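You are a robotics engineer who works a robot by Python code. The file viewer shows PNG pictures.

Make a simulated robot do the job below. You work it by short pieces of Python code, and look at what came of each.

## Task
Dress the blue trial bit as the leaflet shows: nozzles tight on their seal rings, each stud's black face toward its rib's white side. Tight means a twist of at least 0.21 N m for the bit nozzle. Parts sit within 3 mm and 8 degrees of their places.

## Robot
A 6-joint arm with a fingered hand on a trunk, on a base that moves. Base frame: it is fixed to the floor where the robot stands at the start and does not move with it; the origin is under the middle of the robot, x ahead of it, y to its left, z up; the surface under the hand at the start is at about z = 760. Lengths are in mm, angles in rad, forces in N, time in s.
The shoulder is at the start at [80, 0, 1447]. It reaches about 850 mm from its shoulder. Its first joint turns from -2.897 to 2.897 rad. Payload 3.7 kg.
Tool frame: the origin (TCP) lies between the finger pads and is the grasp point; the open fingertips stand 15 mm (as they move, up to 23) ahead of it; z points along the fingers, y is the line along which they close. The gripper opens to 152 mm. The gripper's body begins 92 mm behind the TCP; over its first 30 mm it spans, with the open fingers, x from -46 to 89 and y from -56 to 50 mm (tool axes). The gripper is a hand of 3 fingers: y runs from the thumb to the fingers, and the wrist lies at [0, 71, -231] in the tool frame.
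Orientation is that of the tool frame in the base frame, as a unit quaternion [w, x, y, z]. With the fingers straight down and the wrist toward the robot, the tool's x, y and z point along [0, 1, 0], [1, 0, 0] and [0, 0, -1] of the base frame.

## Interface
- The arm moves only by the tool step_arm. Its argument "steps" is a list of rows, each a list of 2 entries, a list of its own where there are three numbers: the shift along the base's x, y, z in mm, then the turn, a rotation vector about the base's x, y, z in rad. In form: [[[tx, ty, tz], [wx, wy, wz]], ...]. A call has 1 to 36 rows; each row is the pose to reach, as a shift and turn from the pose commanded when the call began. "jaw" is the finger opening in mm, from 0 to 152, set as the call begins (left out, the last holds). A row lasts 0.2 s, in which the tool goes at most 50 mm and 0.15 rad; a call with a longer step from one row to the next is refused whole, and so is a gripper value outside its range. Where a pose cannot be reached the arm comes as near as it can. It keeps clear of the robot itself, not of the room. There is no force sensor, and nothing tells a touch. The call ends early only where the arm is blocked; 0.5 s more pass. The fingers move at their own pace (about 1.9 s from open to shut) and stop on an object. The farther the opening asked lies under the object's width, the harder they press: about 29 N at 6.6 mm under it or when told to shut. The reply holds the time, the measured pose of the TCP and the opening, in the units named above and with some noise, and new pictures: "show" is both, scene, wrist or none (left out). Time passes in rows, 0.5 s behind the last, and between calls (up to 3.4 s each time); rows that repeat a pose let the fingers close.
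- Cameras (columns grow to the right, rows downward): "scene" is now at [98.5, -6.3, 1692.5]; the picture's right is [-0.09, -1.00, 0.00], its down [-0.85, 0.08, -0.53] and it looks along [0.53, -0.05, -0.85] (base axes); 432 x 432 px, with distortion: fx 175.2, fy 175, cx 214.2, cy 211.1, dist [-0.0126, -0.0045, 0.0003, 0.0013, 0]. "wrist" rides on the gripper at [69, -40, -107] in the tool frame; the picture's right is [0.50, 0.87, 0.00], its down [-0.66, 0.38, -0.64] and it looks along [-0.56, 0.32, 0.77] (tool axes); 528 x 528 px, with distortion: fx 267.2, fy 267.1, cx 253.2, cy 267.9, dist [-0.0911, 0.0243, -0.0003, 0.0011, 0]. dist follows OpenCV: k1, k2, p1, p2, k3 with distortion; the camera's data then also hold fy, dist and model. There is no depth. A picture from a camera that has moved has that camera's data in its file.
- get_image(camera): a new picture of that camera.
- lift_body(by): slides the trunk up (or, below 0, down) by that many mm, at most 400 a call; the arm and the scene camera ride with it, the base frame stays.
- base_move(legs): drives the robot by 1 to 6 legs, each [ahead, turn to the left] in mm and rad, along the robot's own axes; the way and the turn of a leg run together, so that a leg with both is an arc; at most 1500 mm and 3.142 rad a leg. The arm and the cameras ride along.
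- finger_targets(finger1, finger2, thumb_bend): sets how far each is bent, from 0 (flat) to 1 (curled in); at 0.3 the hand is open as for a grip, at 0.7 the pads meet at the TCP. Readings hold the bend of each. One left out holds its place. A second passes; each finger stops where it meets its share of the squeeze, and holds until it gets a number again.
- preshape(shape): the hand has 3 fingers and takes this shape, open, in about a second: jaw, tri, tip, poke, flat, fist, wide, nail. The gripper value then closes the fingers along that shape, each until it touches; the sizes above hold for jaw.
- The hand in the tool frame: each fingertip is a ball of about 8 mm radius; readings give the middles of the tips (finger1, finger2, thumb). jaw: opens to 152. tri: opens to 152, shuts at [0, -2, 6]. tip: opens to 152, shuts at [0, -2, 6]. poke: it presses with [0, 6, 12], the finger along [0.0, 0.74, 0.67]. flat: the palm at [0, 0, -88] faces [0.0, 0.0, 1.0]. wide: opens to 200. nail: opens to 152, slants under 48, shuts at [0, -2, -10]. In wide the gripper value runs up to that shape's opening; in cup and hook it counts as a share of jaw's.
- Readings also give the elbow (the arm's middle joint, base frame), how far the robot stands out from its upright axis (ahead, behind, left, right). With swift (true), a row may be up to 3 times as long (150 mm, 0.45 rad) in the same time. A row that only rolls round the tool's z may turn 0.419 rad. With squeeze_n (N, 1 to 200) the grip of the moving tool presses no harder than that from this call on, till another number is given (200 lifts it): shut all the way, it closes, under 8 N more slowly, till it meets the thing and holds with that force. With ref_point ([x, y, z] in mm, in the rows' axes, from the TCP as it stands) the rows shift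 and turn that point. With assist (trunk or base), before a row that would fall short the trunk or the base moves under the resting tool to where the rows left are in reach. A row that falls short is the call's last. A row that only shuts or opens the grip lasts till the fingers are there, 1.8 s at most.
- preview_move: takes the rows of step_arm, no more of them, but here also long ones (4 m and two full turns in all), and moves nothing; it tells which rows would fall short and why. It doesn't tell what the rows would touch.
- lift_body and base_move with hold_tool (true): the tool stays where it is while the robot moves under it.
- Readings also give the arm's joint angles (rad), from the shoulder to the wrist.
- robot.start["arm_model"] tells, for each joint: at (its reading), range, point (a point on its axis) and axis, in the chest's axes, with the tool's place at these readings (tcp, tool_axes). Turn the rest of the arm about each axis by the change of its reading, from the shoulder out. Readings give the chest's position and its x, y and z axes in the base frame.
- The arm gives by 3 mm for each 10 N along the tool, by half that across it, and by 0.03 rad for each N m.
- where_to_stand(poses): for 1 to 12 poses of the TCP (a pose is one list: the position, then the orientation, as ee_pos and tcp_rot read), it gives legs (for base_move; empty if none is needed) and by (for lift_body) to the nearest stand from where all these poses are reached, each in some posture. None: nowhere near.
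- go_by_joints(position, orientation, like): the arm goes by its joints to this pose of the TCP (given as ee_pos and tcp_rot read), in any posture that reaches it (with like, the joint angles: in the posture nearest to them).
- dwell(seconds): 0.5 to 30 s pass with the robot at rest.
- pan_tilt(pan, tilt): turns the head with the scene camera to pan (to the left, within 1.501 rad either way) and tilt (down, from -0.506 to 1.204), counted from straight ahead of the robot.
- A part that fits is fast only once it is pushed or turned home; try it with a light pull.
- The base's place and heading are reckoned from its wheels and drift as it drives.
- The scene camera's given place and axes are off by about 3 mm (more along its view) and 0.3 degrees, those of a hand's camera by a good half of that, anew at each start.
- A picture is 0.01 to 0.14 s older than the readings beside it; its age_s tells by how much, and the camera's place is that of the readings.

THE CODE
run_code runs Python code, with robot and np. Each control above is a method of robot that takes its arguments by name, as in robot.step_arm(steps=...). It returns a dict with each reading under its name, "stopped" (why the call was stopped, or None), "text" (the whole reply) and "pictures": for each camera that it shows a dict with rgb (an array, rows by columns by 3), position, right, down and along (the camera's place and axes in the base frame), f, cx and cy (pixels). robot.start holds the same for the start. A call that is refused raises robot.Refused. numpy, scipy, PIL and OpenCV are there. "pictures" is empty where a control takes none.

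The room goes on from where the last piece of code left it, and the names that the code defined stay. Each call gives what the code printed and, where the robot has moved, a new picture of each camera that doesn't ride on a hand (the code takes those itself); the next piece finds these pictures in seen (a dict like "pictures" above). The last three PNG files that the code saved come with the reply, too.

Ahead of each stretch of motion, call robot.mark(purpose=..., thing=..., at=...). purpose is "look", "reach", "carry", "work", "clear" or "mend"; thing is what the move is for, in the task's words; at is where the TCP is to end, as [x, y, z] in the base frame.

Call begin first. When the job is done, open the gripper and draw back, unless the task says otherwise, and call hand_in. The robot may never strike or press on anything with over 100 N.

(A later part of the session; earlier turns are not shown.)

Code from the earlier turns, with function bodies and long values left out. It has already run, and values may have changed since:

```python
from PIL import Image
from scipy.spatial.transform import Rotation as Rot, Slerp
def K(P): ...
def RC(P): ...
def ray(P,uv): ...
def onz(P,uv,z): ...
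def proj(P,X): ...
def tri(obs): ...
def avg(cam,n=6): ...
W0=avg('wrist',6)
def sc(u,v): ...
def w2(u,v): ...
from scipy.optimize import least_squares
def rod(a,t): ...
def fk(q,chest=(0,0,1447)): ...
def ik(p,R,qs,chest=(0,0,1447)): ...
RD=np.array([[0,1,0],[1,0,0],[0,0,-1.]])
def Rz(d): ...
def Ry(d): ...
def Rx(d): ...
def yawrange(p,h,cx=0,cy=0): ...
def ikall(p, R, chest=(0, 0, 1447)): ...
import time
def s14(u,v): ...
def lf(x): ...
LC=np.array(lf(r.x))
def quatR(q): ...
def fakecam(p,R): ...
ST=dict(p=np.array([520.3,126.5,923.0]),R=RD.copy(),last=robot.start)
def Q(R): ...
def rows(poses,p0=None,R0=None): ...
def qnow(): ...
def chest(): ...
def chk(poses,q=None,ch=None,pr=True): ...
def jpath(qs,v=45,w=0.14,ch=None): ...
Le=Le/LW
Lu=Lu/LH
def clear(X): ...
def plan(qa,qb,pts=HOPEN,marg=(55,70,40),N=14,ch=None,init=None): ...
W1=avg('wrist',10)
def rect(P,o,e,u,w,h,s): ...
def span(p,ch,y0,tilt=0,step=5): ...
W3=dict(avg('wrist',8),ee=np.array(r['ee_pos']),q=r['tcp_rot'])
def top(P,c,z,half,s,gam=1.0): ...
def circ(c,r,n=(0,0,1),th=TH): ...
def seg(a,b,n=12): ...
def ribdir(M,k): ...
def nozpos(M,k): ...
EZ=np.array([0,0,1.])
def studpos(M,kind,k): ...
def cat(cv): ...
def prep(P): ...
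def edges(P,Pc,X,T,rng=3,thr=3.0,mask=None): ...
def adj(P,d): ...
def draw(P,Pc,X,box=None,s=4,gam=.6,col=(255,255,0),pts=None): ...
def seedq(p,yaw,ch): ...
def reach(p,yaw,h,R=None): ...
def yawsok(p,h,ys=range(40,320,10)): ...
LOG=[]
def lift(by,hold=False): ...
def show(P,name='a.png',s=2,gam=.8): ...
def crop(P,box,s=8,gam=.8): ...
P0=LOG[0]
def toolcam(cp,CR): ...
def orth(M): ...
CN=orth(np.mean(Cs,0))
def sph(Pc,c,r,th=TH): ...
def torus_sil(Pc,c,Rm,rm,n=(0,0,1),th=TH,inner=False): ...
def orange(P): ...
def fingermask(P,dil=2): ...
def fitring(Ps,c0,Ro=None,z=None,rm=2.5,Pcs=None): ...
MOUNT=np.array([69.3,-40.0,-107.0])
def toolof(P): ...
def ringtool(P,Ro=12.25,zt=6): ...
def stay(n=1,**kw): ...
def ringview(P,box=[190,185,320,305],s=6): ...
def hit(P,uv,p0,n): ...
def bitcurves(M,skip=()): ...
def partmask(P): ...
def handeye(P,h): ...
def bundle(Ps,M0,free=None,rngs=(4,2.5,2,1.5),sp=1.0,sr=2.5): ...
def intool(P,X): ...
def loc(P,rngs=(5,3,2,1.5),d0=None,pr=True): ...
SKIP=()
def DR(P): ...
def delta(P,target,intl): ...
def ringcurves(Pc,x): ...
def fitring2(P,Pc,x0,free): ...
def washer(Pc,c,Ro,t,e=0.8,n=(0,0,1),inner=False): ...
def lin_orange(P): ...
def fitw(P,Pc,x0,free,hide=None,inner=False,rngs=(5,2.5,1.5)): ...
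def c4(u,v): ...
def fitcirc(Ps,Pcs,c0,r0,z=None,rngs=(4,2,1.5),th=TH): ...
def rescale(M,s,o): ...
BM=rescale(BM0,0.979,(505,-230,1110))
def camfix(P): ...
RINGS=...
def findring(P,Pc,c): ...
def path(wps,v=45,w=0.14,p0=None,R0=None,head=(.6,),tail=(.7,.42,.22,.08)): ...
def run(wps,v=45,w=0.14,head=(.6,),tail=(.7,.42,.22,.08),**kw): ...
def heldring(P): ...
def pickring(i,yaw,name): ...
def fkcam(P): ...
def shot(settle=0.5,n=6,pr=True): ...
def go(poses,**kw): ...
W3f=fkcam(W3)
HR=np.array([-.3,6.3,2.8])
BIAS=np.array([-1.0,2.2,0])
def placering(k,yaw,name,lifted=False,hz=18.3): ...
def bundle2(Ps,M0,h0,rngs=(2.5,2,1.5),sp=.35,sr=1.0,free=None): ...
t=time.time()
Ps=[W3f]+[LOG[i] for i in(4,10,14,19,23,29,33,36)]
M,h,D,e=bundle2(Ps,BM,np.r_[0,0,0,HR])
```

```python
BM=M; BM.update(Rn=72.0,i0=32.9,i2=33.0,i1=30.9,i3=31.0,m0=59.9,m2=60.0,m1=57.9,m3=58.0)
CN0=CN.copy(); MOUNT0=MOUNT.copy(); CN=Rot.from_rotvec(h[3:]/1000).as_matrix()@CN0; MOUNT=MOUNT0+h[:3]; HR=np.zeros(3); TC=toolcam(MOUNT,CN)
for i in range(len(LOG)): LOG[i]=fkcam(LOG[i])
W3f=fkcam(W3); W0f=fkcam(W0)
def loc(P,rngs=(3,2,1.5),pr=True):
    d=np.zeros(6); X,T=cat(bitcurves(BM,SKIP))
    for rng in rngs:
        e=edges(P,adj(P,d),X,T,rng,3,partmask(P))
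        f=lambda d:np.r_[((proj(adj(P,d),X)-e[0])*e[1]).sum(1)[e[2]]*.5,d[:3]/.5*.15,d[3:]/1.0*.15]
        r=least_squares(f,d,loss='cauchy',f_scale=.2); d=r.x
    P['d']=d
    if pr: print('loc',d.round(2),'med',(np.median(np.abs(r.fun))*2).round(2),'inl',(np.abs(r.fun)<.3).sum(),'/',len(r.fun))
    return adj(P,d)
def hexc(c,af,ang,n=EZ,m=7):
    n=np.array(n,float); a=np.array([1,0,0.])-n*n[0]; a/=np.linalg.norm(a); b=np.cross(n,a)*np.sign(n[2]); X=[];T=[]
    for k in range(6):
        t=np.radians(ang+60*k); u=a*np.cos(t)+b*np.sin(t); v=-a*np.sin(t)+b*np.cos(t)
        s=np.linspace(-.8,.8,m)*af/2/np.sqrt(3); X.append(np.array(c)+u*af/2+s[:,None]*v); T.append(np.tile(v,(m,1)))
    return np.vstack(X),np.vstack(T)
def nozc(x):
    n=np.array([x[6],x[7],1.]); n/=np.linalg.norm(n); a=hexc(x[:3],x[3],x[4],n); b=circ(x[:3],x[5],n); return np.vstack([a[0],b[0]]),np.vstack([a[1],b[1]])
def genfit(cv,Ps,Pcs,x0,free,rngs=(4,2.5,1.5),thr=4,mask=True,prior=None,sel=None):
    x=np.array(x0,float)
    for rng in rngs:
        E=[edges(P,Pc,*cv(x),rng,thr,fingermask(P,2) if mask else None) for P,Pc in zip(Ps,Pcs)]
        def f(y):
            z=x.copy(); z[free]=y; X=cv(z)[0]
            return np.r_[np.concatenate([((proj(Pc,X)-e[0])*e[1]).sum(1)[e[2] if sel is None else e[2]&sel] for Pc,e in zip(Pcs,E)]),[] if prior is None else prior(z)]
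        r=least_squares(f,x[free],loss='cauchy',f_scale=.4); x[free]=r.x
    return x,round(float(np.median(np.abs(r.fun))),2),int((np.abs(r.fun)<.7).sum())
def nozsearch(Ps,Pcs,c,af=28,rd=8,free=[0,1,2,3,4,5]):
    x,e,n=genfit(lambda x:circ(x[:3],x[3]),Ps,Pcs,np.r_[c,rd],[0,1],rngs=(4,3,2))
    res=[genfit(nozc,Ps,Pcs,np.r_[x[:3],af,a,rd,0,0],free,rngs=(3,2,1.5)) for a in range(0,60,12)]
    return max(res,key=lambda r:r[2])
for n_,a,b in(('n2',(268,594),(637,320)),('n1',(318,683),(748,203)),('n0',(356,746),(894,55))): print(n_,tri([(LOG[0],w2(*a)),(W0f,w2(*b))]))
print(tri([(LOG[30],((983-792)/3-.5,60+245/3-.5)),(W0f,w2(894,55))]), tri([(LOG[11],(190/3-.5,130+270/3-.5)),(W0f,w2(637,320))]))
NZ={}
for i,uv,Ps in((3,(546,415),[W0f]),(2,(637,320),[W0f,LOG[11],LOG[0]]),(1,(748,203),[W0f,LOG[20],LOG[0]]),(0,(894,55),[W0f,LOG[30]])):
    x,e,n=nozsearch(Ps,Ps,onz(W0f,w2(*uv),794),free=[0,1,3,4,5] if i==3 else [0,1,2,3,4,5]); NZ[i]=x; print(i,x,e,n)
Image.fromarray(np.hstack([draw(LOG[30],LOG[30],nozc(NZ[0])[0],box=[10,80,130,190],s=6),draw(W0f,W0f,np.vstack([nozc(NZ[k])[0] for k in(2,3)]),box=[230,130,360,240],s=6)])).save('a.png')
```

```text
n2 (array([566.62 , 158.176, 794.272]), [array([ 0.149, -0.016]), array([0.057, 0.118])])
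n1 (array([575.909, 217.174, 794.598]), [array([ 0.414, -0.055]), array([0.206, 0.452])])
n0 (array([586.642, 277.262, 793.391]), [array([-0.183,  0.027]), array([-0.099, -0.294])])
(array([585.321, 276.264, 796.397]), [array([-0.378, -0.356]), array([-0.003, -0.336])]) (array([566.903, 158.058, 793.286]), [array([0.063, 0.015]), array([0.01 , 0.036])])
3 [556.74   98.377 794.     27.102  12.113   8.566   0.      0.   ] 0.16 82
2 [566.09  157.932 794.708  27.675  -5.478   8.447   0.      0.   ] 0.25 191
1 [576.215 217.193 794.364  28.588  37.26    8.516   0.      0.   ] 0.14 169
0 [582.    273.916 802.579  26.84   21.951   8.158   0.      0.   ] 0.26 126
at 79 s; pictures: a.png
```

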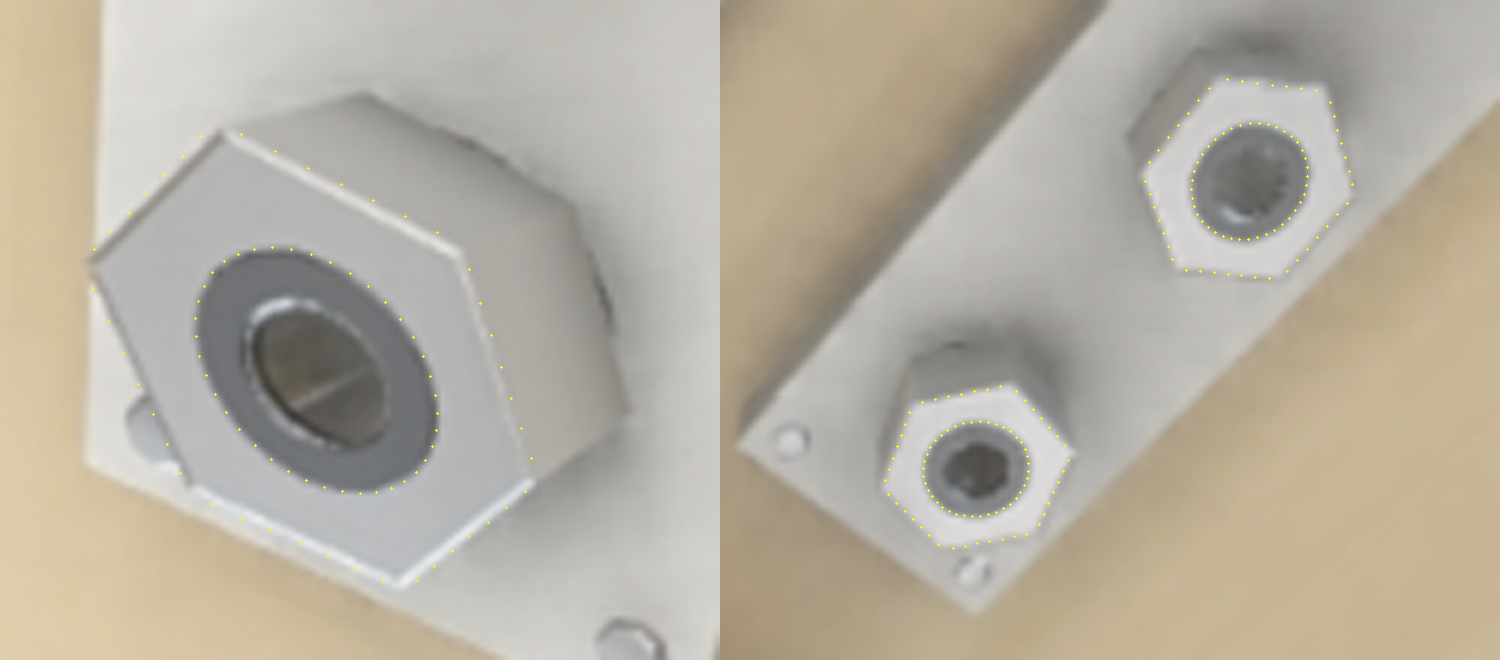

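```python
P=LOG[30]
x,e,n=nozsearch([P],[P],onz(P,(10+317/6-.5,80+370/6-.5),794.4),free=[0,1,3,4,5]); NZ[0]=x; print(x,e,n)
def c6(u,v): return (10+(u+.5)/6-.5,80+(v+.5)/6-.5)
for a,b in(((458,250),(574,205)),((222,129),(365,92)),((533,483),(629,412))):
    A_=onz(P,c6(*a),794.4); zs=np.arange(770,785,.1); i=np.argmin([np.linalg.norm(proj(P,[A_[0],A_[1],z])-c6(*b)) for z in zs]); print(A_,zs[i])
print(tri([(LOG[0],w2(265,345)),(W0f,w2(467,408))]),tri([(LOG[0],w2(112,367)),(W0f,w2(547,464))]))
print(onz(P,((1166-792)/3,60+429/3),772),onz(P,((865-792)/3,60+289/3),772))
o=LC[2]+Le*10+Lu*10
Image.fromarray(np.hstack([rect(W1,o-Le*278-Lu*32,-Le,-Lu,45,40,16),rect(W1,o-Le*225-Lu*185,-Le,-Lu,90,80,8)])).save('a.png')
# finger outline at an opening near 28
P=LOG[36]; print(P['tips']); Image.fromarray(draw(P,TC,np.vstack([sph(TC,t,8)[0] for t in P['tips']]),box=[240,170,420,320],s=7,gam=.7)).save('b.png')
```

```text
[586.56  277.938 794.4    28.445  20.97    8.706   0.      0.   ] 0.1 73
[576.504 265.24  794.4  ] 776.0000000000014
[592.4   262.802 794.4  ] 776.2000000000014
[570.542 280.603 794.4  ] 776.2000000000014
(array([525.158,  74.15 , 774.194]), [array([-0.18 , -0.007]), array([-0.053, -0.09 ])]) (array([580.363,  65.347, 773.171]), [array([-0.422, -0.016]), array([-0.076, -0.201])])
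[563.774 313.205 772.   ] [620.248 304.099 772.   ]
[[ 20.2  10.9   5.5]
 [-20.4  11.7   6.2]
 [  0.4 -23.    5.4]]
at 79 s; pictures: a.png, b.png
```

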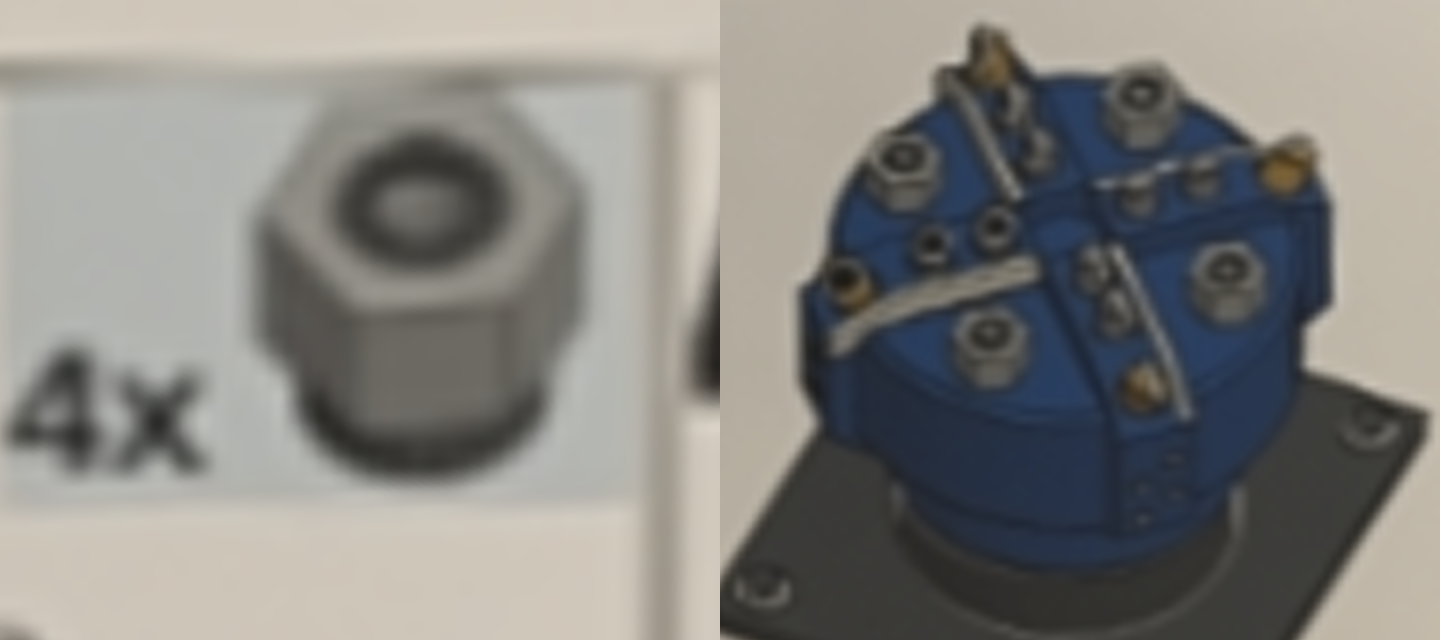

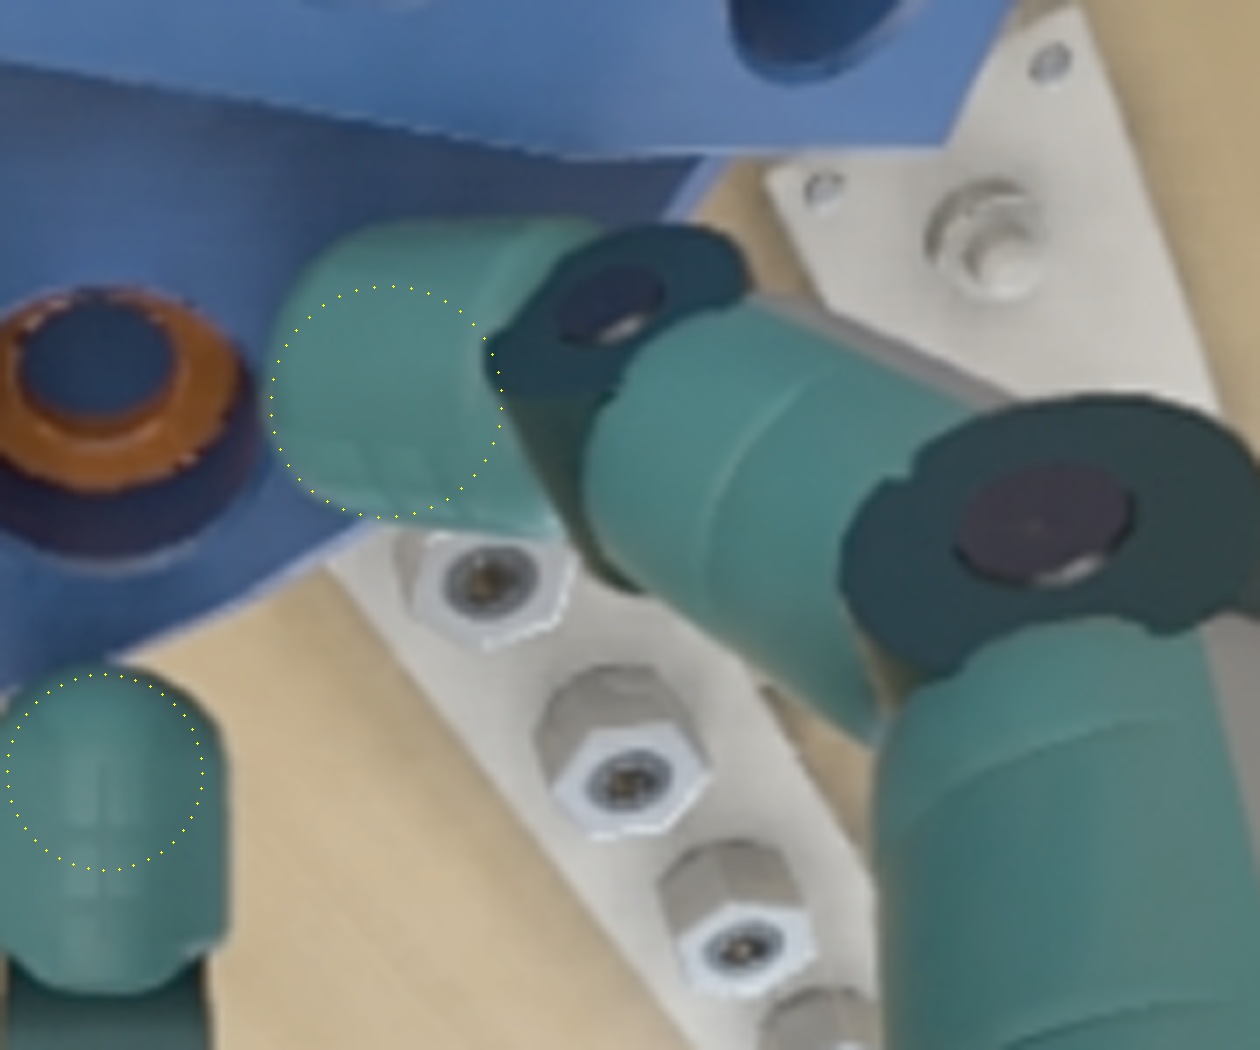

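```python
for i,k in((10,3),(19,0),(29,2),(36,1)):
    P=LOG[i]; Pc=loc(P,pr=False); n=nozpos(BM,k)
    O=lin_orange(P); az=np.degrees(np.arctan2(*(n-Pc['position'])[[1,0]]))
    def cv(x):
        C,T=washer(Pc,x[:3],12,4.6); return C,T
    C,_=cv(n); sel=((C-n)[:,:2]@(n-Pc['position'])[:2])>300
    best=max([genfit(cv,[O],[Pc],np.r_[n[:2],n[2]-dz],[2],rngs=(2,1.5),thr=8,mask=False,sel=sel) for dz in(8,10,12,14)],key=lambda r:r[2]); print(k,'ring mid below face',n[2]-best[0][2],best[1:])
for i in(3,2,1,0):
    print(i,NZ[i][:2],NZ[i][4],[(h,yawsok(np.r_[NZ[i][:2],797],h,range(90,215,5))) for h in(1360,1330,1300)])
for k in range(4): print(k,[(h,yawsok(nozpos(BM,k)+[0,0,27],h,range(20,330,5))) for h in(1478,1440)])
```

```text
3 ring mid below face 10.452525401738285 (0.33, 7)
0 ring mid below face 11.123447192878416 (0.12, 16)
numpy/_core/fromnumeric.py:3860: RuntimeWarning: Mean of empty slice.
  return _methods._mean(a, axis=axis, dtype=dtype,
numpy/_core/_methods.py:144: RuntimeWarning: invalid value encountered in scalar divide
  ret = ret.dtype.type(ret / rcount)
2 ring mid below face 12.383139794313934 (0.14, 16)
1 ring mid below face 11.527179833953141 (0.23, 13)
3 [556.74   98.377] 12.113245643280289 [(1360, [[90, 180], [200, 210]]), (1330, [[90, 180], [200, 210]]), (1300, [[90, 180], [205, 210]])]
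2 [566.09  157.932] -5.478012005929731 [(1360, [[120, 190], [205, 210]]), (1330, [[105, 190], [210, 210]]), (1300, [[90, 190], [210, 210]])]
1 [576.215 217.193] 37.259784802362 [(1360, [[150, 195], [210, 210]]), (1330, [[135, 195]]), (1300, [[120, 195]])]
0 [586.56  277.938] 20.97039252497628 [(1360, []), (1330, [[170, 200]]), (1300, [[155, 200]])]
0 [(1478, [[70, 155], [175, 265]]), (1440, [[55, 155], [180, 280]])]
1 [(1478, [[65, 165], [185, 290]]), (1440, [[75, 165], [185, 275]])]
2 [(1478, [[70, 155], [175, 260]]), (1440, [[80, 155], [175, 250]])]
3 [(1478, [[40, 145], [170, 275]]), (1440, [[55, 145], [170, 260]])]
at 79 s; pictures: none, as the robot has not moved
```

```python
print(yawsok(np.r_[NZ[3][:2],797],1361,range(40,110,5)),yawsok(np.r_[NZ[3][:2],830],1361,range(40,110,5)),yawsok(np.r_[NZ[3][:2],900],1361,range(40,110,5)))
ZN=794.4; GD=3.0
def meas_noz(P,x0,free=[0,1,4]):
    x,e,n=genfit(lambda x:circ(x[:3],x[3]),[P],[P],np.r_[x0[:3],8.5],[0,1],rngs=(7,4,2))
    return genfit(nozc,[P],[P],np.r_[x[:3],27.8,x0[4],8.5,0,0],free,rngs=(3,2,1.5))
c=np.r_[NZ[3][:2],ZN]; R=Rz(73)@RD; p=ST['p']; pre=c-BIAS+[0,0,6-GD]
robot.mark(purpose='reach',thing='nozzle 1',at=(c+[0,0,3]).round().tolist())
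run([(p+[0,2,18],ST['R']),([545,55,968],Rz(106)@RD),([556,95,900],Rz(90)@RD),(pre+[0,0,28],R)],jaw=44,head=(.35,.7))
P=shot(); P['d']=np.zeros(6); x,e,n=meas_noz(P,np.r_[c,28,NZ[3][4]]); print(x,e,n,delta(P,x[:3],[0,0,6-GD]))
Image.fromarray(draw(P,P,nozc(x)[0],box=[170,150,340,310],s=6,gam=.8)).save('a.png')
```

```text
[[95, 105]] [[75, 105]] [[85, 105]]
t 81.4 fk [556.8  98.2 826.3] err [-0.9  2.1  0.9] [-0.2 -0.1 -0.1] grip 43.4 q [-0.32  0.88  0.38 -0.56 -1.7  -0.89] h 1359.1 
shot 37 fk [556.1  98.  826.1] fk-cmd [-1.6  1.8  0.7] grip 43.4 tips [[25.4, 15.3, 6.5], [-25.5, 15.2, 5.4], [0.3, -29.9, 5.7]]
[557.527  98.775 794.4    27.8    11.38    8.5     0.      0.   ] 0.2 71 [  1.379   0.772 -28.71 ]
at 82 s; pictures: scene, a.png
```

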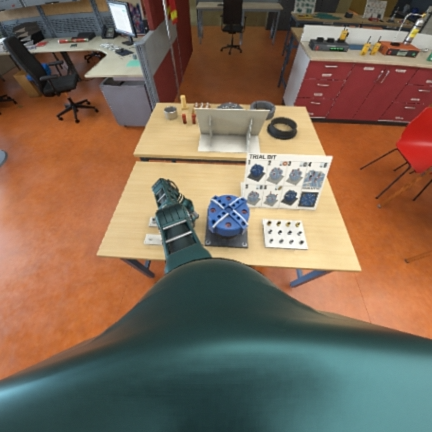

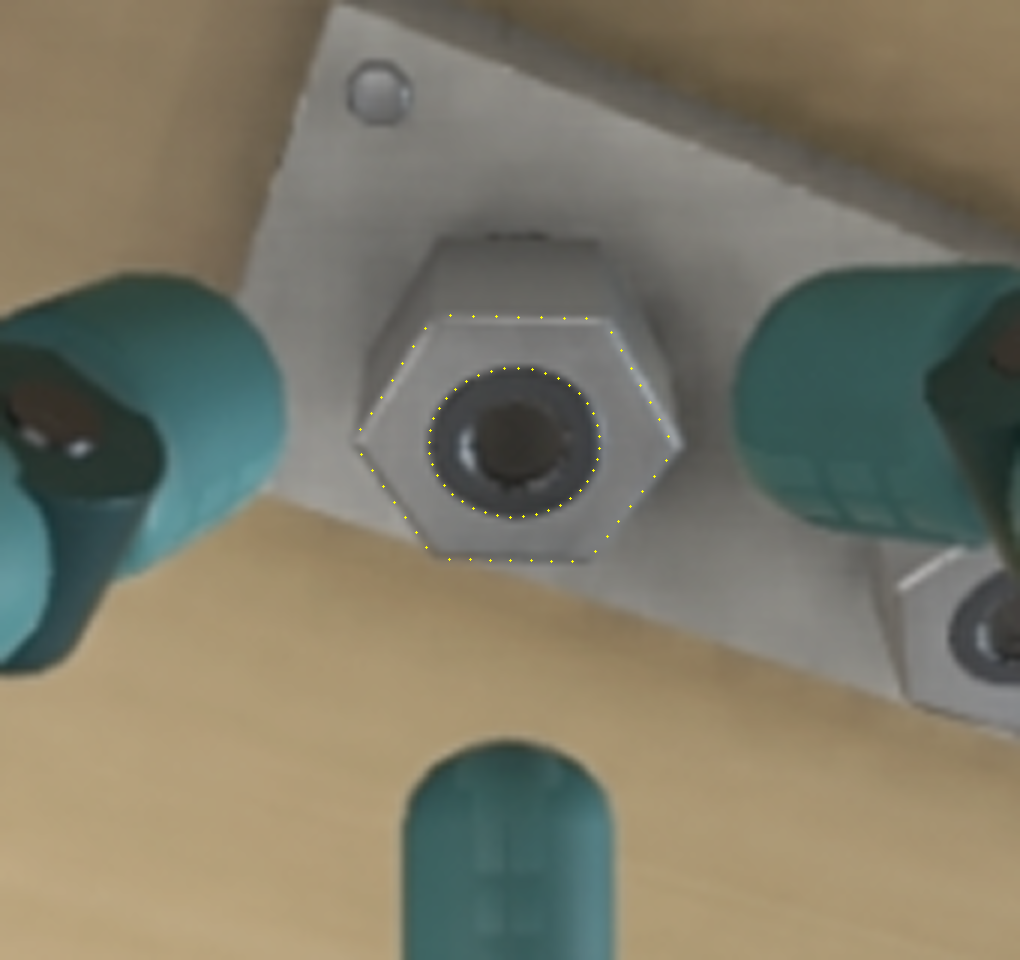

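```python
d=delta(P,x[:3],[0,0,6-GD]); R=Rz(72.5)@RD
go([(ST['p']+[d[0],d[1],0],R)],jaw=38); lift(round(d[2],1))
P=shot(0); P['d']=np.zeros(6); x,e,n=meas_noz(P,x); d=delta(P,x[:3],[0,0,6-GD]); print(x,e,n,d)
ims=[draw(P,P,nozc(x)[0],box=[185,180,325,320],s=5,gam=.8)]
if np.linalg.norm(d[:2])<2.2 and abs(d[2])<1.5:
    stay(1,jaw=0,squeeze_n=12); P=shot(0); ims.append(crop(P,[185,180,325,320],5))
Image.fromarray(np.hstack(ims)).save('a.png')
```

```text
t 82.5 fk [556.4  97.4 825.7] err [-2.8  0.5  0.3] [-0.2  0.  -0.2] grip 38.4 q [-0.32  0.94  0.25 -0.55 -1.64 -0.85] h 1360.6 
t 83.5 lift: chest 1360.6 -> 1332.3 pos [556.4, 99.7, 798.7] err [-2.7  2.8  2. ] None
shot 38 fk [557.7  97.9 798.1] fk-cmd [-1.4  0.9  1.4] grip 39.0 tips [[24.1, 14.9, 6.4], [-23.9, 12.8, 6.0], [-0.1, -27.1, 5.5]]
[557.625  98.249 794.4    27.8    12.24    8.5     0.      0.   ] 0.28 66 [-0.059  0.372 -0.686]
t 84.6 fk [556.7  97.5 797.2] err [-2.5  0.6  0.5] [-0.2 -0.1 -0.1] grip 24.2 q [-0.32  0.94  0.24 -0.55 -1.63 -0.84] h 1332.4 
shot 39 fk [556.7  97.5 797.2] fk-cmd [-2.5  0.6  0.5] grip 24.2 tips [[16.5, 9.8, 5.9], [-17.2, 9.9, 5.9], [0.2, -20.1, 5.7]]
at 85 s; pictures: scene, a.png
```

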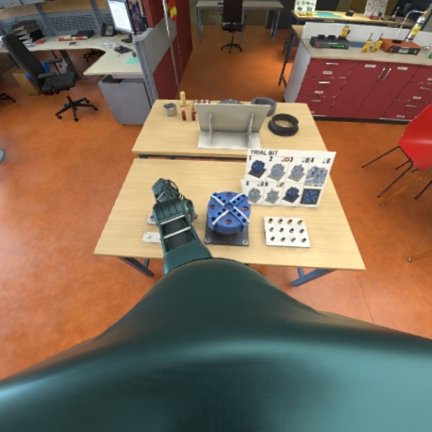

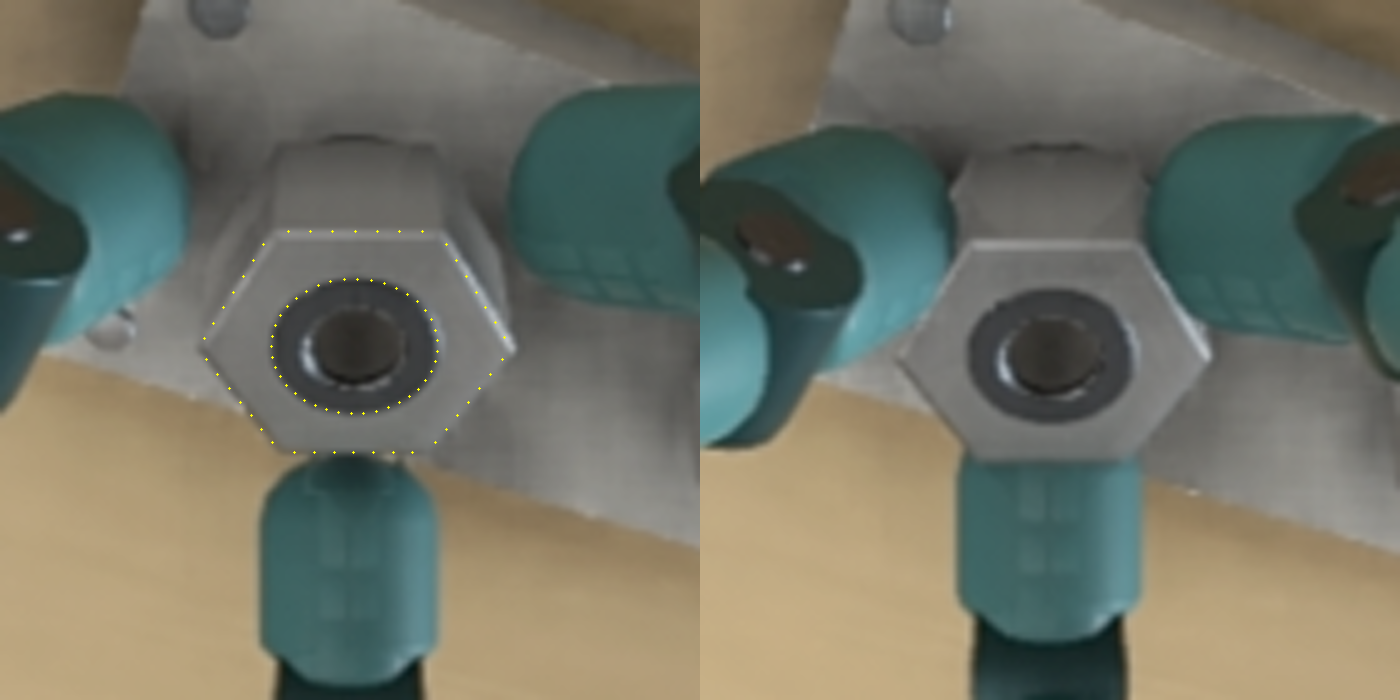

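```python
robot.mark(purpose='carry',thing='nozzle 1',at=(nozpos(BM,3)+[0,0,25]).round().tolist())
lift(1478-ST['last']['chest position'][2]); P=shot(0)
def heldnoz(P,x0=None,free=[0,1,2,4]):
    x0=np.array([0,0,3,27.8,30,8.5,0,0.]) if x0 is None else x0
    x,e,n=genfit(lambda x:circ(x[:3],x[3]),[P],[TC],np.r_[x0[:3],8.5],[0,1],rngs=(6,4,2),mask=False)
    return genfit(nozc,[P],[TC],np.r_[x[:3],x0[3:]],free,rngs=(3,2,1.5),mask=False)
for fr in([0,1,4],[0,1,2,4],[0,1,2,4,6,7]): x,e,n=heldnoz(P,free=fr); print(x,e,n)
x,e,n=heldnoz(P,free=[0,1,4])
X=np.vstack([nozc(x)[0]]+[circ(x[:3]+[0,0,L],12)[0] for L in(28,32)])
Image.fromarray(np.hstack([draw(P,TC,X,box=[195,175,315,295],s=6,gam=.8),crop(P,[195,175,315,295],6)])).save('a.png')
```

```text
t 86.8 lift: chest 1332.4 -> 1476.8 pos [558.0, 98.9, 940.7] err [-1.1  2.  -1.6] None
shot 40 fk [557.2  98.6 942.8] fk-cmd [-2.   1.6  0.5] grip 23.8 tips [[16.5, 9.8, 5.9], [-17.2, 9.9, 5.9], [-0.6, -19.0, 6.0]]
[-1.039  0.499  3.    27.8   31.018  8.5    0.     0.   ] 0.3 75
[ 0.079 -0.026  1.305 27.8   29.977  8.5    0.     0.   ] 0.11 70
[ 0.433 -0.195  0.802 27.8   30.122  8.5    0.004 -0.015] 0.12 70
at 87 s; pictures: scene, a.png
```

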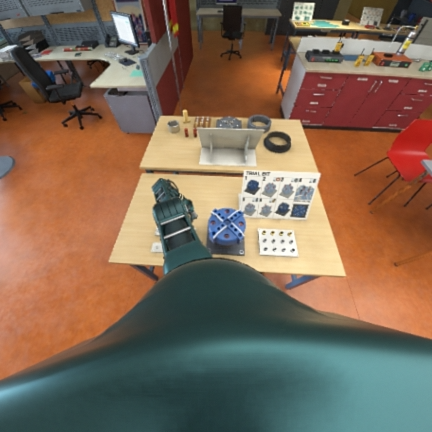

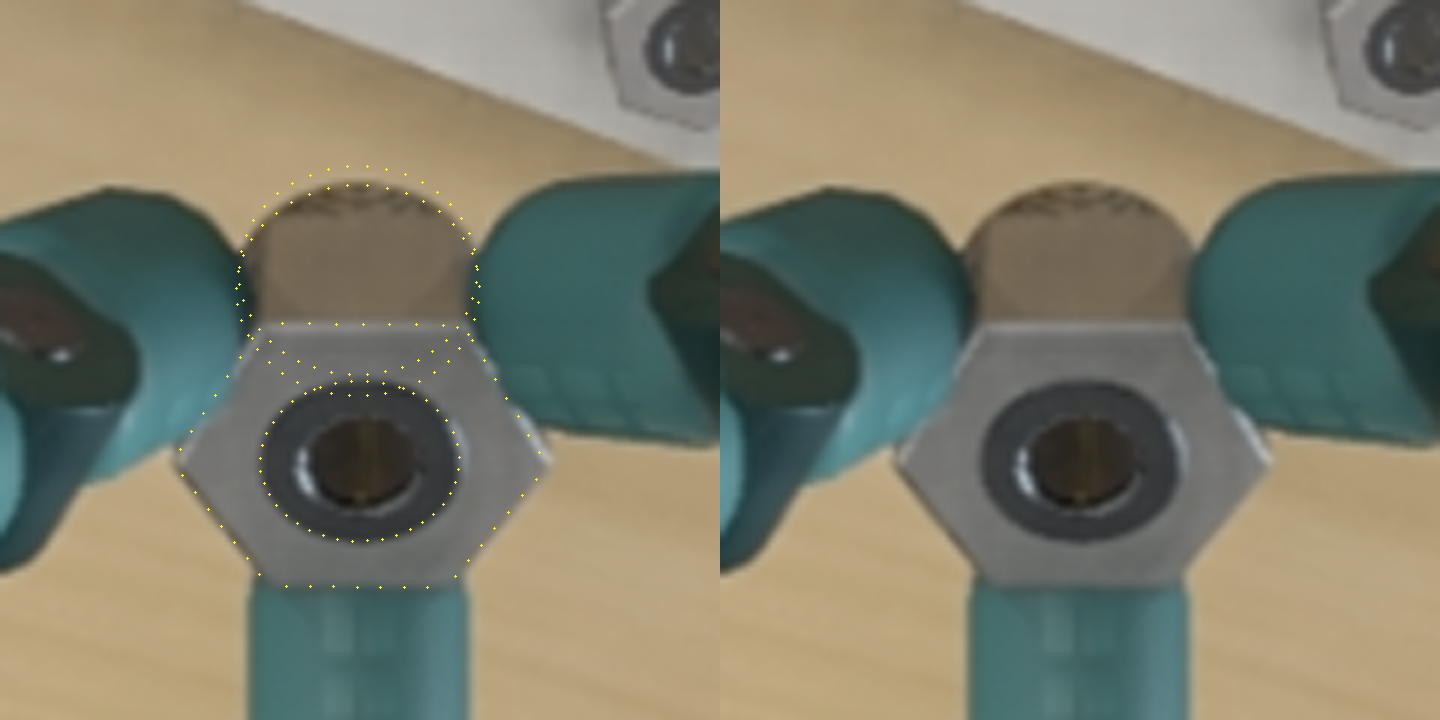

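```python
NL=30.0
def overbore(k,yaw,zt):
    R=Rz(yaw)@RD; p=ST['p'].copy(); n=nozpos(BM,k); pre=n-BIAS+[0,0,zt+NL+8]; Rm=Slerp([0,1],Rot.from_matrix([ST['R'],R]))
    zt_=BM['zr']+zt+NL+16
    run([([p[0]+(pre[0]-p[0])*.25,45,zt_],Rm(.4).as_matrix()),([pre[0],pre[1]+14,zt_-2],Rm(.93).as_matrix()),(pre,R)])
    P=shot(); Pc=loc(P); x,e,m=heldnoz(P); print('held',x,e,m); return P,x
P,xn=overbore(3,142,1.3)
d=delta(P,nozpos(BM,3),xn[:3]+[0,0,NL]); print(d)
Pc=adj(P,P['d']); im=draw(P,Pc,cat(bitcurves(BM))[0],box=[170,150,340,320],s=6); Image.fromarray(im).save('a.png')
```

```text
t 90.0 fk [ 501.5 -178.2  973.2] err [-2.   1.7  1. ] [ 0.2 -0.3 -0. ] grip 23.8 q [ 0.35  0.28  1.59 -0.21 -1.2  -2.82] h 1477.3 
shot 41 fk [ 500.6 -177.8  972.3] fk-cmd [-2.9  2.1  0. ] grip 23.8 tips [[16.5, 9.8, 5.9], [-17.2, 9.9, 5.9], [-0.6, -19.0, 6.0]]
loc [ 0.42 -0.02  0.21 -0.07 -0.47  0.76] med 0.29 inl 245 / 329
held [ 0.387 -0.211  0.591 27.8   29.034  8.5    0.     0.   ] 0.17 66
[ 1.457  0.474 -8.956]
at 90 s; pictures: scene, a.png
```

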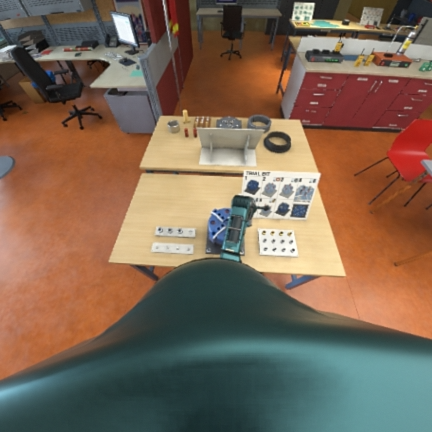

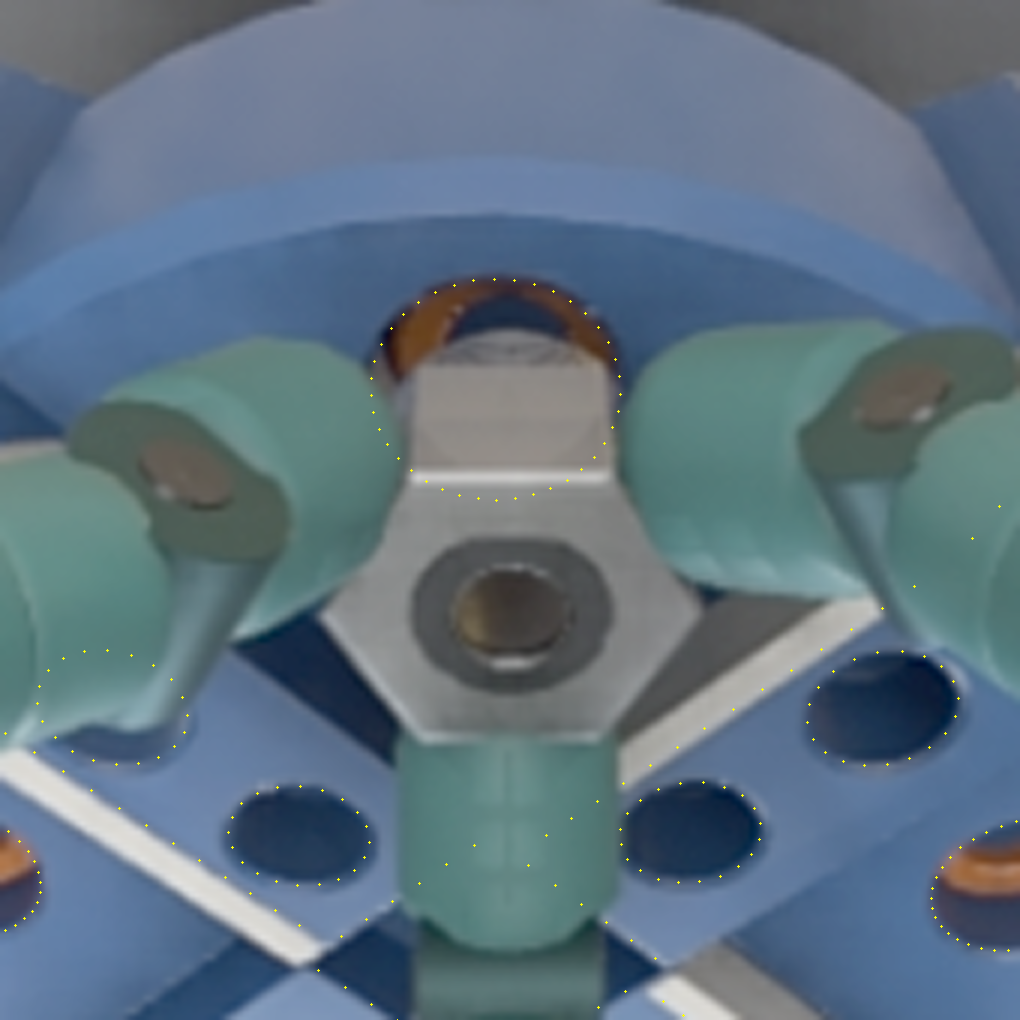

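```python
R=ST['R']; p=ST['p']+[1.3,.4,0]
go([(p+[0,0,-z],R) for z in(4,8,11,13.5,15,15.5)])
P=shot(); Pc=loc(P); x,e,m=heldnoz(P); print('held',x,e,m)
def nozworld(P,x):
    p,R=toolof(adj(P,P['d'])); return p+R@x[:3]
print(nozworld(P,x)-nozpos(BM,3))
Image.fromarray(draw(P,Pc,cat(bitcurves(BM))[0],box=[170,150,340,320],s=6)).save('a.png')
```

```text
t 92.2 fk [ 504.5 -178.   959. ] err [-0.3  1.5  2.2] [ 0.1 -0.3  0.1] grip 23.9 q [ 0.35  0.28  1.54 -0.22 -1.15 -2.81] h 1476.3 
shot 42 fk [ 504.4 -178.9  959.2] fk-cmd [-0.4  0.6  2.4] grip 23.9 tips [[16.5, 9.8, 5.9], [-17.2, 9.9, 5.9], [0.1, -18.9, 4.9]]
loc [-1.83  0.44  0.97  0.51  0.12  0.77] med 0.35 inl 219 / 318
held [ 0.502 -0.059  0.099 27.8   29.362  8.5    0.     0.   ] 0.24 70
[-0.297 -1.155 27.141]
at 93 s; pictures: scene, a.png
```

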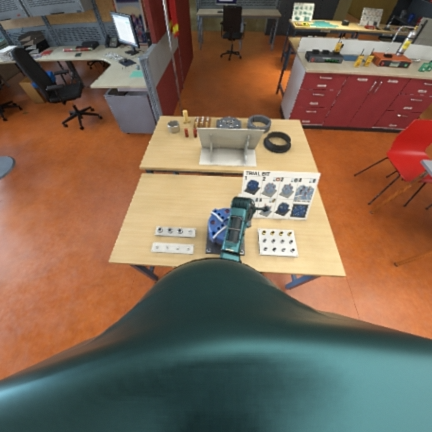

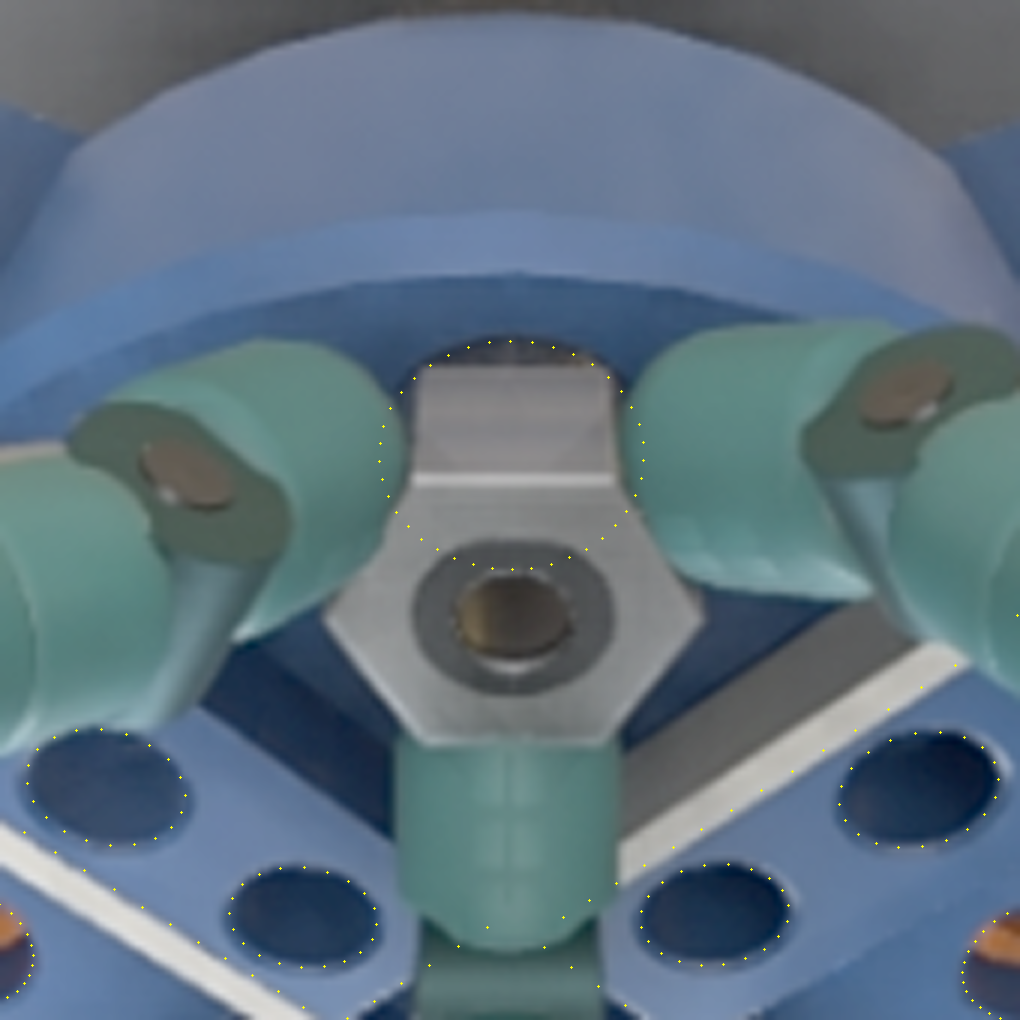

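```python
def yawof(R): 
    return np.degrees(np.arctan2(R[1,1],R[0,1]))%360
def hexworld(P,x):
    p,R=toolof(adj(P,P['d'])); v=R@np.array([np.cos(np.radians(x[4])),np.sin(np.radians(x[4])),0]); return np.degrees(np.arctan2(v[1],v[0]))
def status(k,show=True,x0=None):
    P=shot(pr=False); Pc=loc(P,pr=False); n=nozpos(BM,k)
    best=None
    for a in ((0,15,30,45) if x0 is None else (x0,)):
        for z in(20,23,26):
            x,e,m=genfit(nozc,[P],[Pc],np.r_[n[:2],n[2]+z,27.8,a,8.5,0,0],[2,4],rngs=(3,2),mask=False)
            if best is None or m>best[2]: best=(x,e,m)
    x,e,m=genfit(nozc,[P],[Pc],best[0],[0,1,2,4],rngs=(2,1.5),mask=False)
    v=(x[:3]-Pc['position']); v/=np.linalg.norm(v); t=((n-x[:3])[:2]@v[:2])/(v[:2]@v[:2]); c=x[:3]+v*t
    tp,tR=toolof(Pc); y=yawof(tR); yf=yawof(toolof(P)[1]); yc=yawof(ST['R'])
    print('nozzle top %.1f (free fit %s) hex %.1f | tool %s yaw vis %.2f fk %.2f cmd %.2f | hex-yaw %.1f | fk-cmd %s grip %.1f fit %s %d'%(c[2]-n[2],(x[:3]-n).round(1),x[4]%60,(tp-n).round(1),y,yf,yc,(x[4]-y+30)%60-30,(toolof(P)[0]-ST['p']).round(1),ST['last']['grip_width'],e,m))
    if show: Image.fromarray(draw(P,Pc,np.vstack([cat(bitcurves(BM))[0],nozc(x)[0]]),box=[160,160,350,330],s=5)).save('a.png')
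    return dict(P=P,top=c[2]-n[2],hex=x[4]%60,tool=tp-n,yaw=y,x=x)
s0=status(3,False)
robot.mark(purpose='work',thing='nozzle 1',at=ST['p'].round().tolist())
def turn(y1,dz=0,dxy=(0,0),w=0.14,**kw):
    y0=yawof(ST['R']); p=ST['p'].copy(); n=max(1,int(np.ceil(abs(y1-y0)/50))); 
    return run([(p+np.r_[dxy,dz]*(i+1)/n,Rz(y0+(y1-y0)*(i+1)/n)@RD) for i in range(n)],w=w,head=(.5,),tail=(.6,.25),**kw)
turn(47,dz=-1.0); s1=status(3)
```

```text
nozzle top 25.5 (free fit [-0.2 -1.1 27.1]) hex 22.9 | tool [ 0.  -0.6 27.1] yaw vis 142.07 fk 142.08 cmd 142.00 | hex-yaw 0.8 | fk-cmd [-0.3  1.5  2.1] grip 23.9 fit 0.17 67
t 96.5 fk [ 503.6 -178.2  958.2] err [-1.2  1.3  2.5] [-0.2 -0.2  0.4] grip 24.8 q [ 0.26  0.61  0.99 -0.65 -1.89 -1.2 ] h 1476.2 
nozzle top 25.4 (free fit [-1.   0.2 26.7]) hex 48.1 | tool [-0.5  0.  26.5] yaw vis 47.28 fk 47.39 cmd 47.00 | hex-yaw 0.9 | fk-cmd [-1.7  1.4  2. ] grip 24.8 fit 0.13 64
at 97 s; pictures: scene, a.png
```

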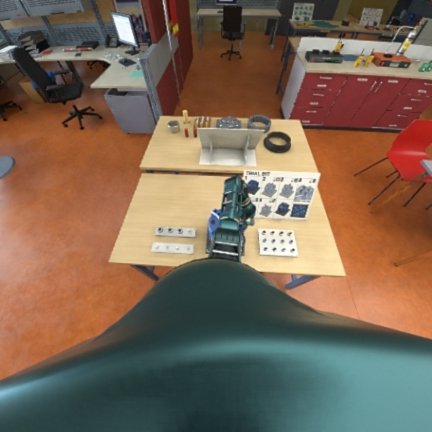

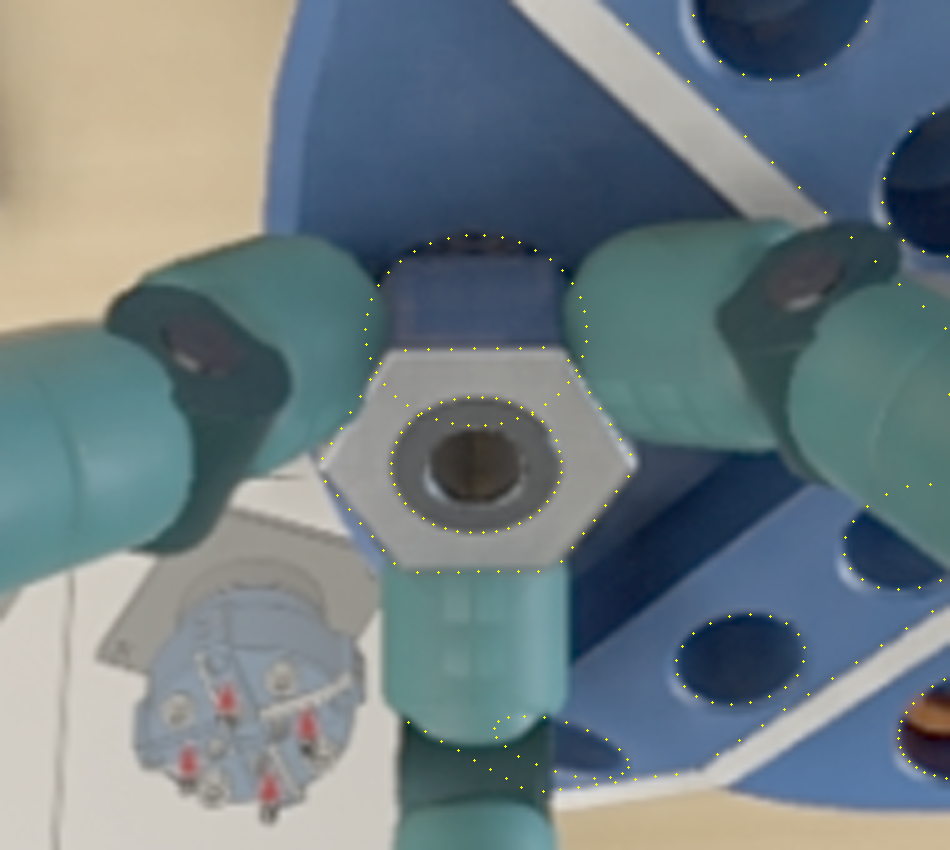

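```python
def rewind(k,y1,s,ht,opening=39):
    """open, rise, roll back to y1 and come down so that the TCP stands ht over the face"""
    y0=yawof(ST['R']); p=ST['p'].copy(); n=nozpos(BM,k)
    pe=np.r_[n[:2]-BIAS[:2],n[2]+ht]; up=n[2]+max(ht+6.5,33.5)
    A=[(np.r_[p[:2],p[2]+2],ST['R']),(np.r_[p[:2],(p[2]+2+up)/2],ST['R'])]
    ys=np.linspace(y0,y1,4); mid=lambda f:np.r_[p[:2]+(pe-p)[:2]*f,up]
    A+=path([(mid(.1),Rz(y0+(y1-y0)*.08)@RD),(mid(.5),Rz((y0+y1)/2)@RD),(mid(.9),Rz(y0+(y1-y0)*.9)@RD),(pe,Rz(y1)@RD)],w=0.2,v=20,p0=A[-1][0],R0=A[-1][1],head=(.5,),tail=(.6,.3,.1))
    A=limit(A); e,m,q=chk(A,pr=False); assert e<1,(e,m)
    r=go(A,jaw=opening); assert not r['stopped']
def limit(A):
    out=[]; p,R=ST['p'],ST['R']
    for p2,R2 in A:
        out.append((p2,R2))
    return out
import inspect
A=path([(ST['p']+[0,0,3],Rz(90)@RD)],w=0.2)
try: print(robot.preview_move(steps=rows(A))['text'])
except Exception as ex: print('refused',ex)
def rewind(k,y1,ht,opening=39):
    y0=yawof(ST['R']); p=ST['p'].copy(); n=nozpos(BM,k)
    pe=np.r_[n[:2]-BIAS[:2],n[2]+ht]; up=n[2]+max(ht+6.5,33.5); mid=lambda f:np.r_[p[:2]+(pe-p)[:2]*f,up]
    A=[(np.r_[p[:2],p[2]+2.5],ST['R'])]
    A+=path([(mid(.1),Rz(y0+(y1-y0)*.04)@RD),(mid(.5),Rz((y0+y1)/2)@RD),(mid(.9),Rz(y0+(y1-y0)*.92)@RD),(pe,Rz(y1)@RD)],w=0.145,v=6,p0=A[-1][0],R0=A[-1][1],head=(),tail=(.6,.25))
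    e,m,q=chk(A,pr=False); assert e<1,(e,m)
    r=go(A,jaw=opening); assert not r['stopped']
rewind(3,147.5,27.3); s2=status(3,x0=48)
```

```text
every row is in reach
fingertips at the last pose, as now bent (base frame): [[486.0, -167.0, 953.0], [520.0, -167.0, 954.0], [503.0, -196.0, 954.0]]
t 100.6 fk [ 502.6 -179.1  958.7] err [-0.9  0.8 -1.5] [-0.1  0.1 -0. ] grip 40.3 q [ 0.37  0.28  1.55 -0.14 -1.14 -2.93] h 1475.2 
nozzle top 25.4 (free fit [-0.2 -1.1 26.9]) hex 47.7 | tool [-0.6 -1.2 27.8] yaw vis 147.36 fk 147.36 cmd 147.50 | hex-yaw 20.4 | fk-cmd [-0.7  0.4 -0.8] grip 40.3 fit 0.16 80
at 101 s; pictures: scene, a.png
```

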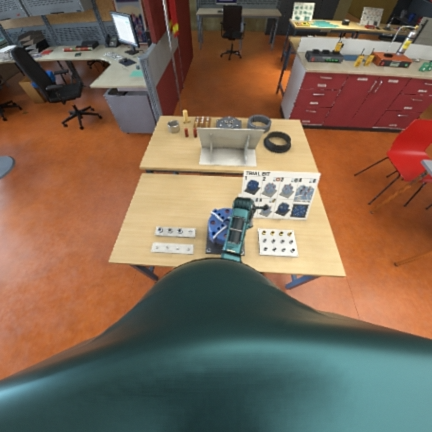

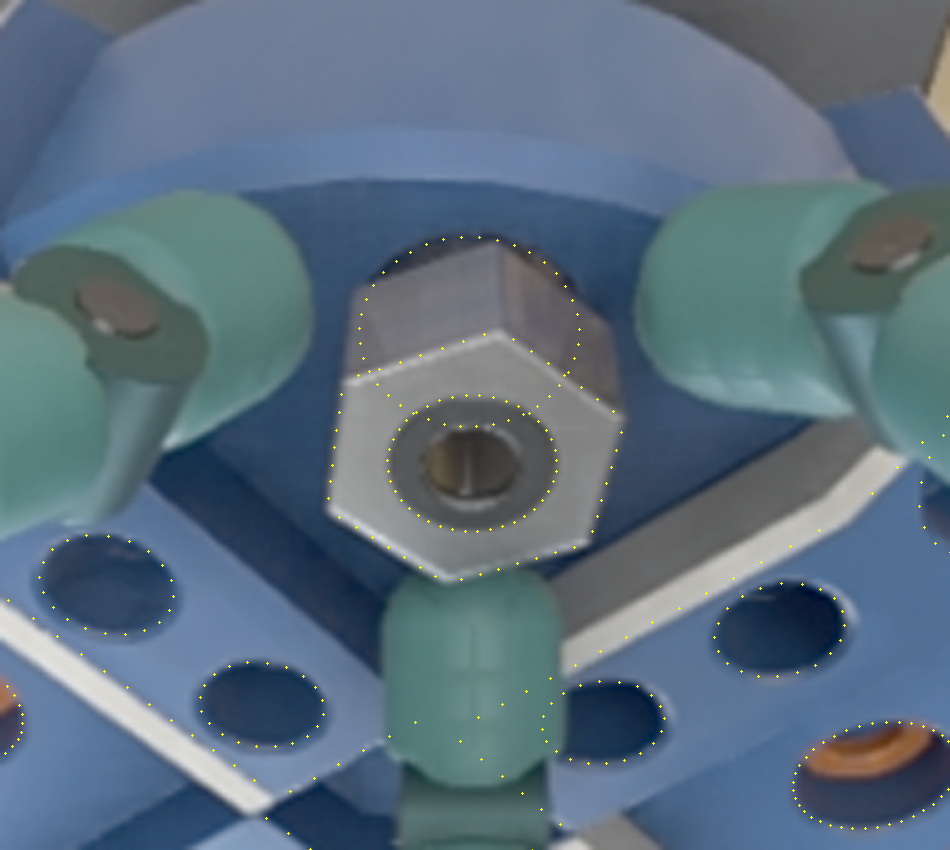

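```python
stay(1,jaw=0,squeeze_n=14); s3=status(3,False,x0=40)
turn(47,dz=-1.5); s4=status(3)
```

```text
t 103.1 fk [ 502.1 -178.7  958.5] err [-1.4  1.2 -1.8] [-0.   0.1 -0.1] grip 28.5 q [ 0.37  0.28  1.55 -0.14 -1.14 -2.93] h 1475.2 
nozzle top 25.5 (free fit [-0.2 -1.1 27. ]) hex 45.2 | tool [-0.7 -1.  27.3] yaw vis 147.43 fk 147.39 cmd 147.50 | hex-yaw 17.8 | fk-cmd [-1.4  1.2 -1.8] grip 28.5 fit 0.21 77
t 106.9 fk [ 502.  -177.8  959.1] err [-1.5  2.   0.4] [-0.2 -0.   0.3] grip 28.1 q [ 0.26  0.61  1.   -0.65 -1.9  -1.21] h 1476.3 
nozzle top 24.9 (free fit [-0.7  0.1 25.8]) hex 3.2 | tool [-0.8  0.4 26.8] yaw vis 47.08 fk 47.13 cmd 47.00 | hex-yaw 16.1 | fk-cmd [-1.9  1.6  0. ] grip 28.1 fit 0.11 68
at 107 s; pictures: scene, a.png
```

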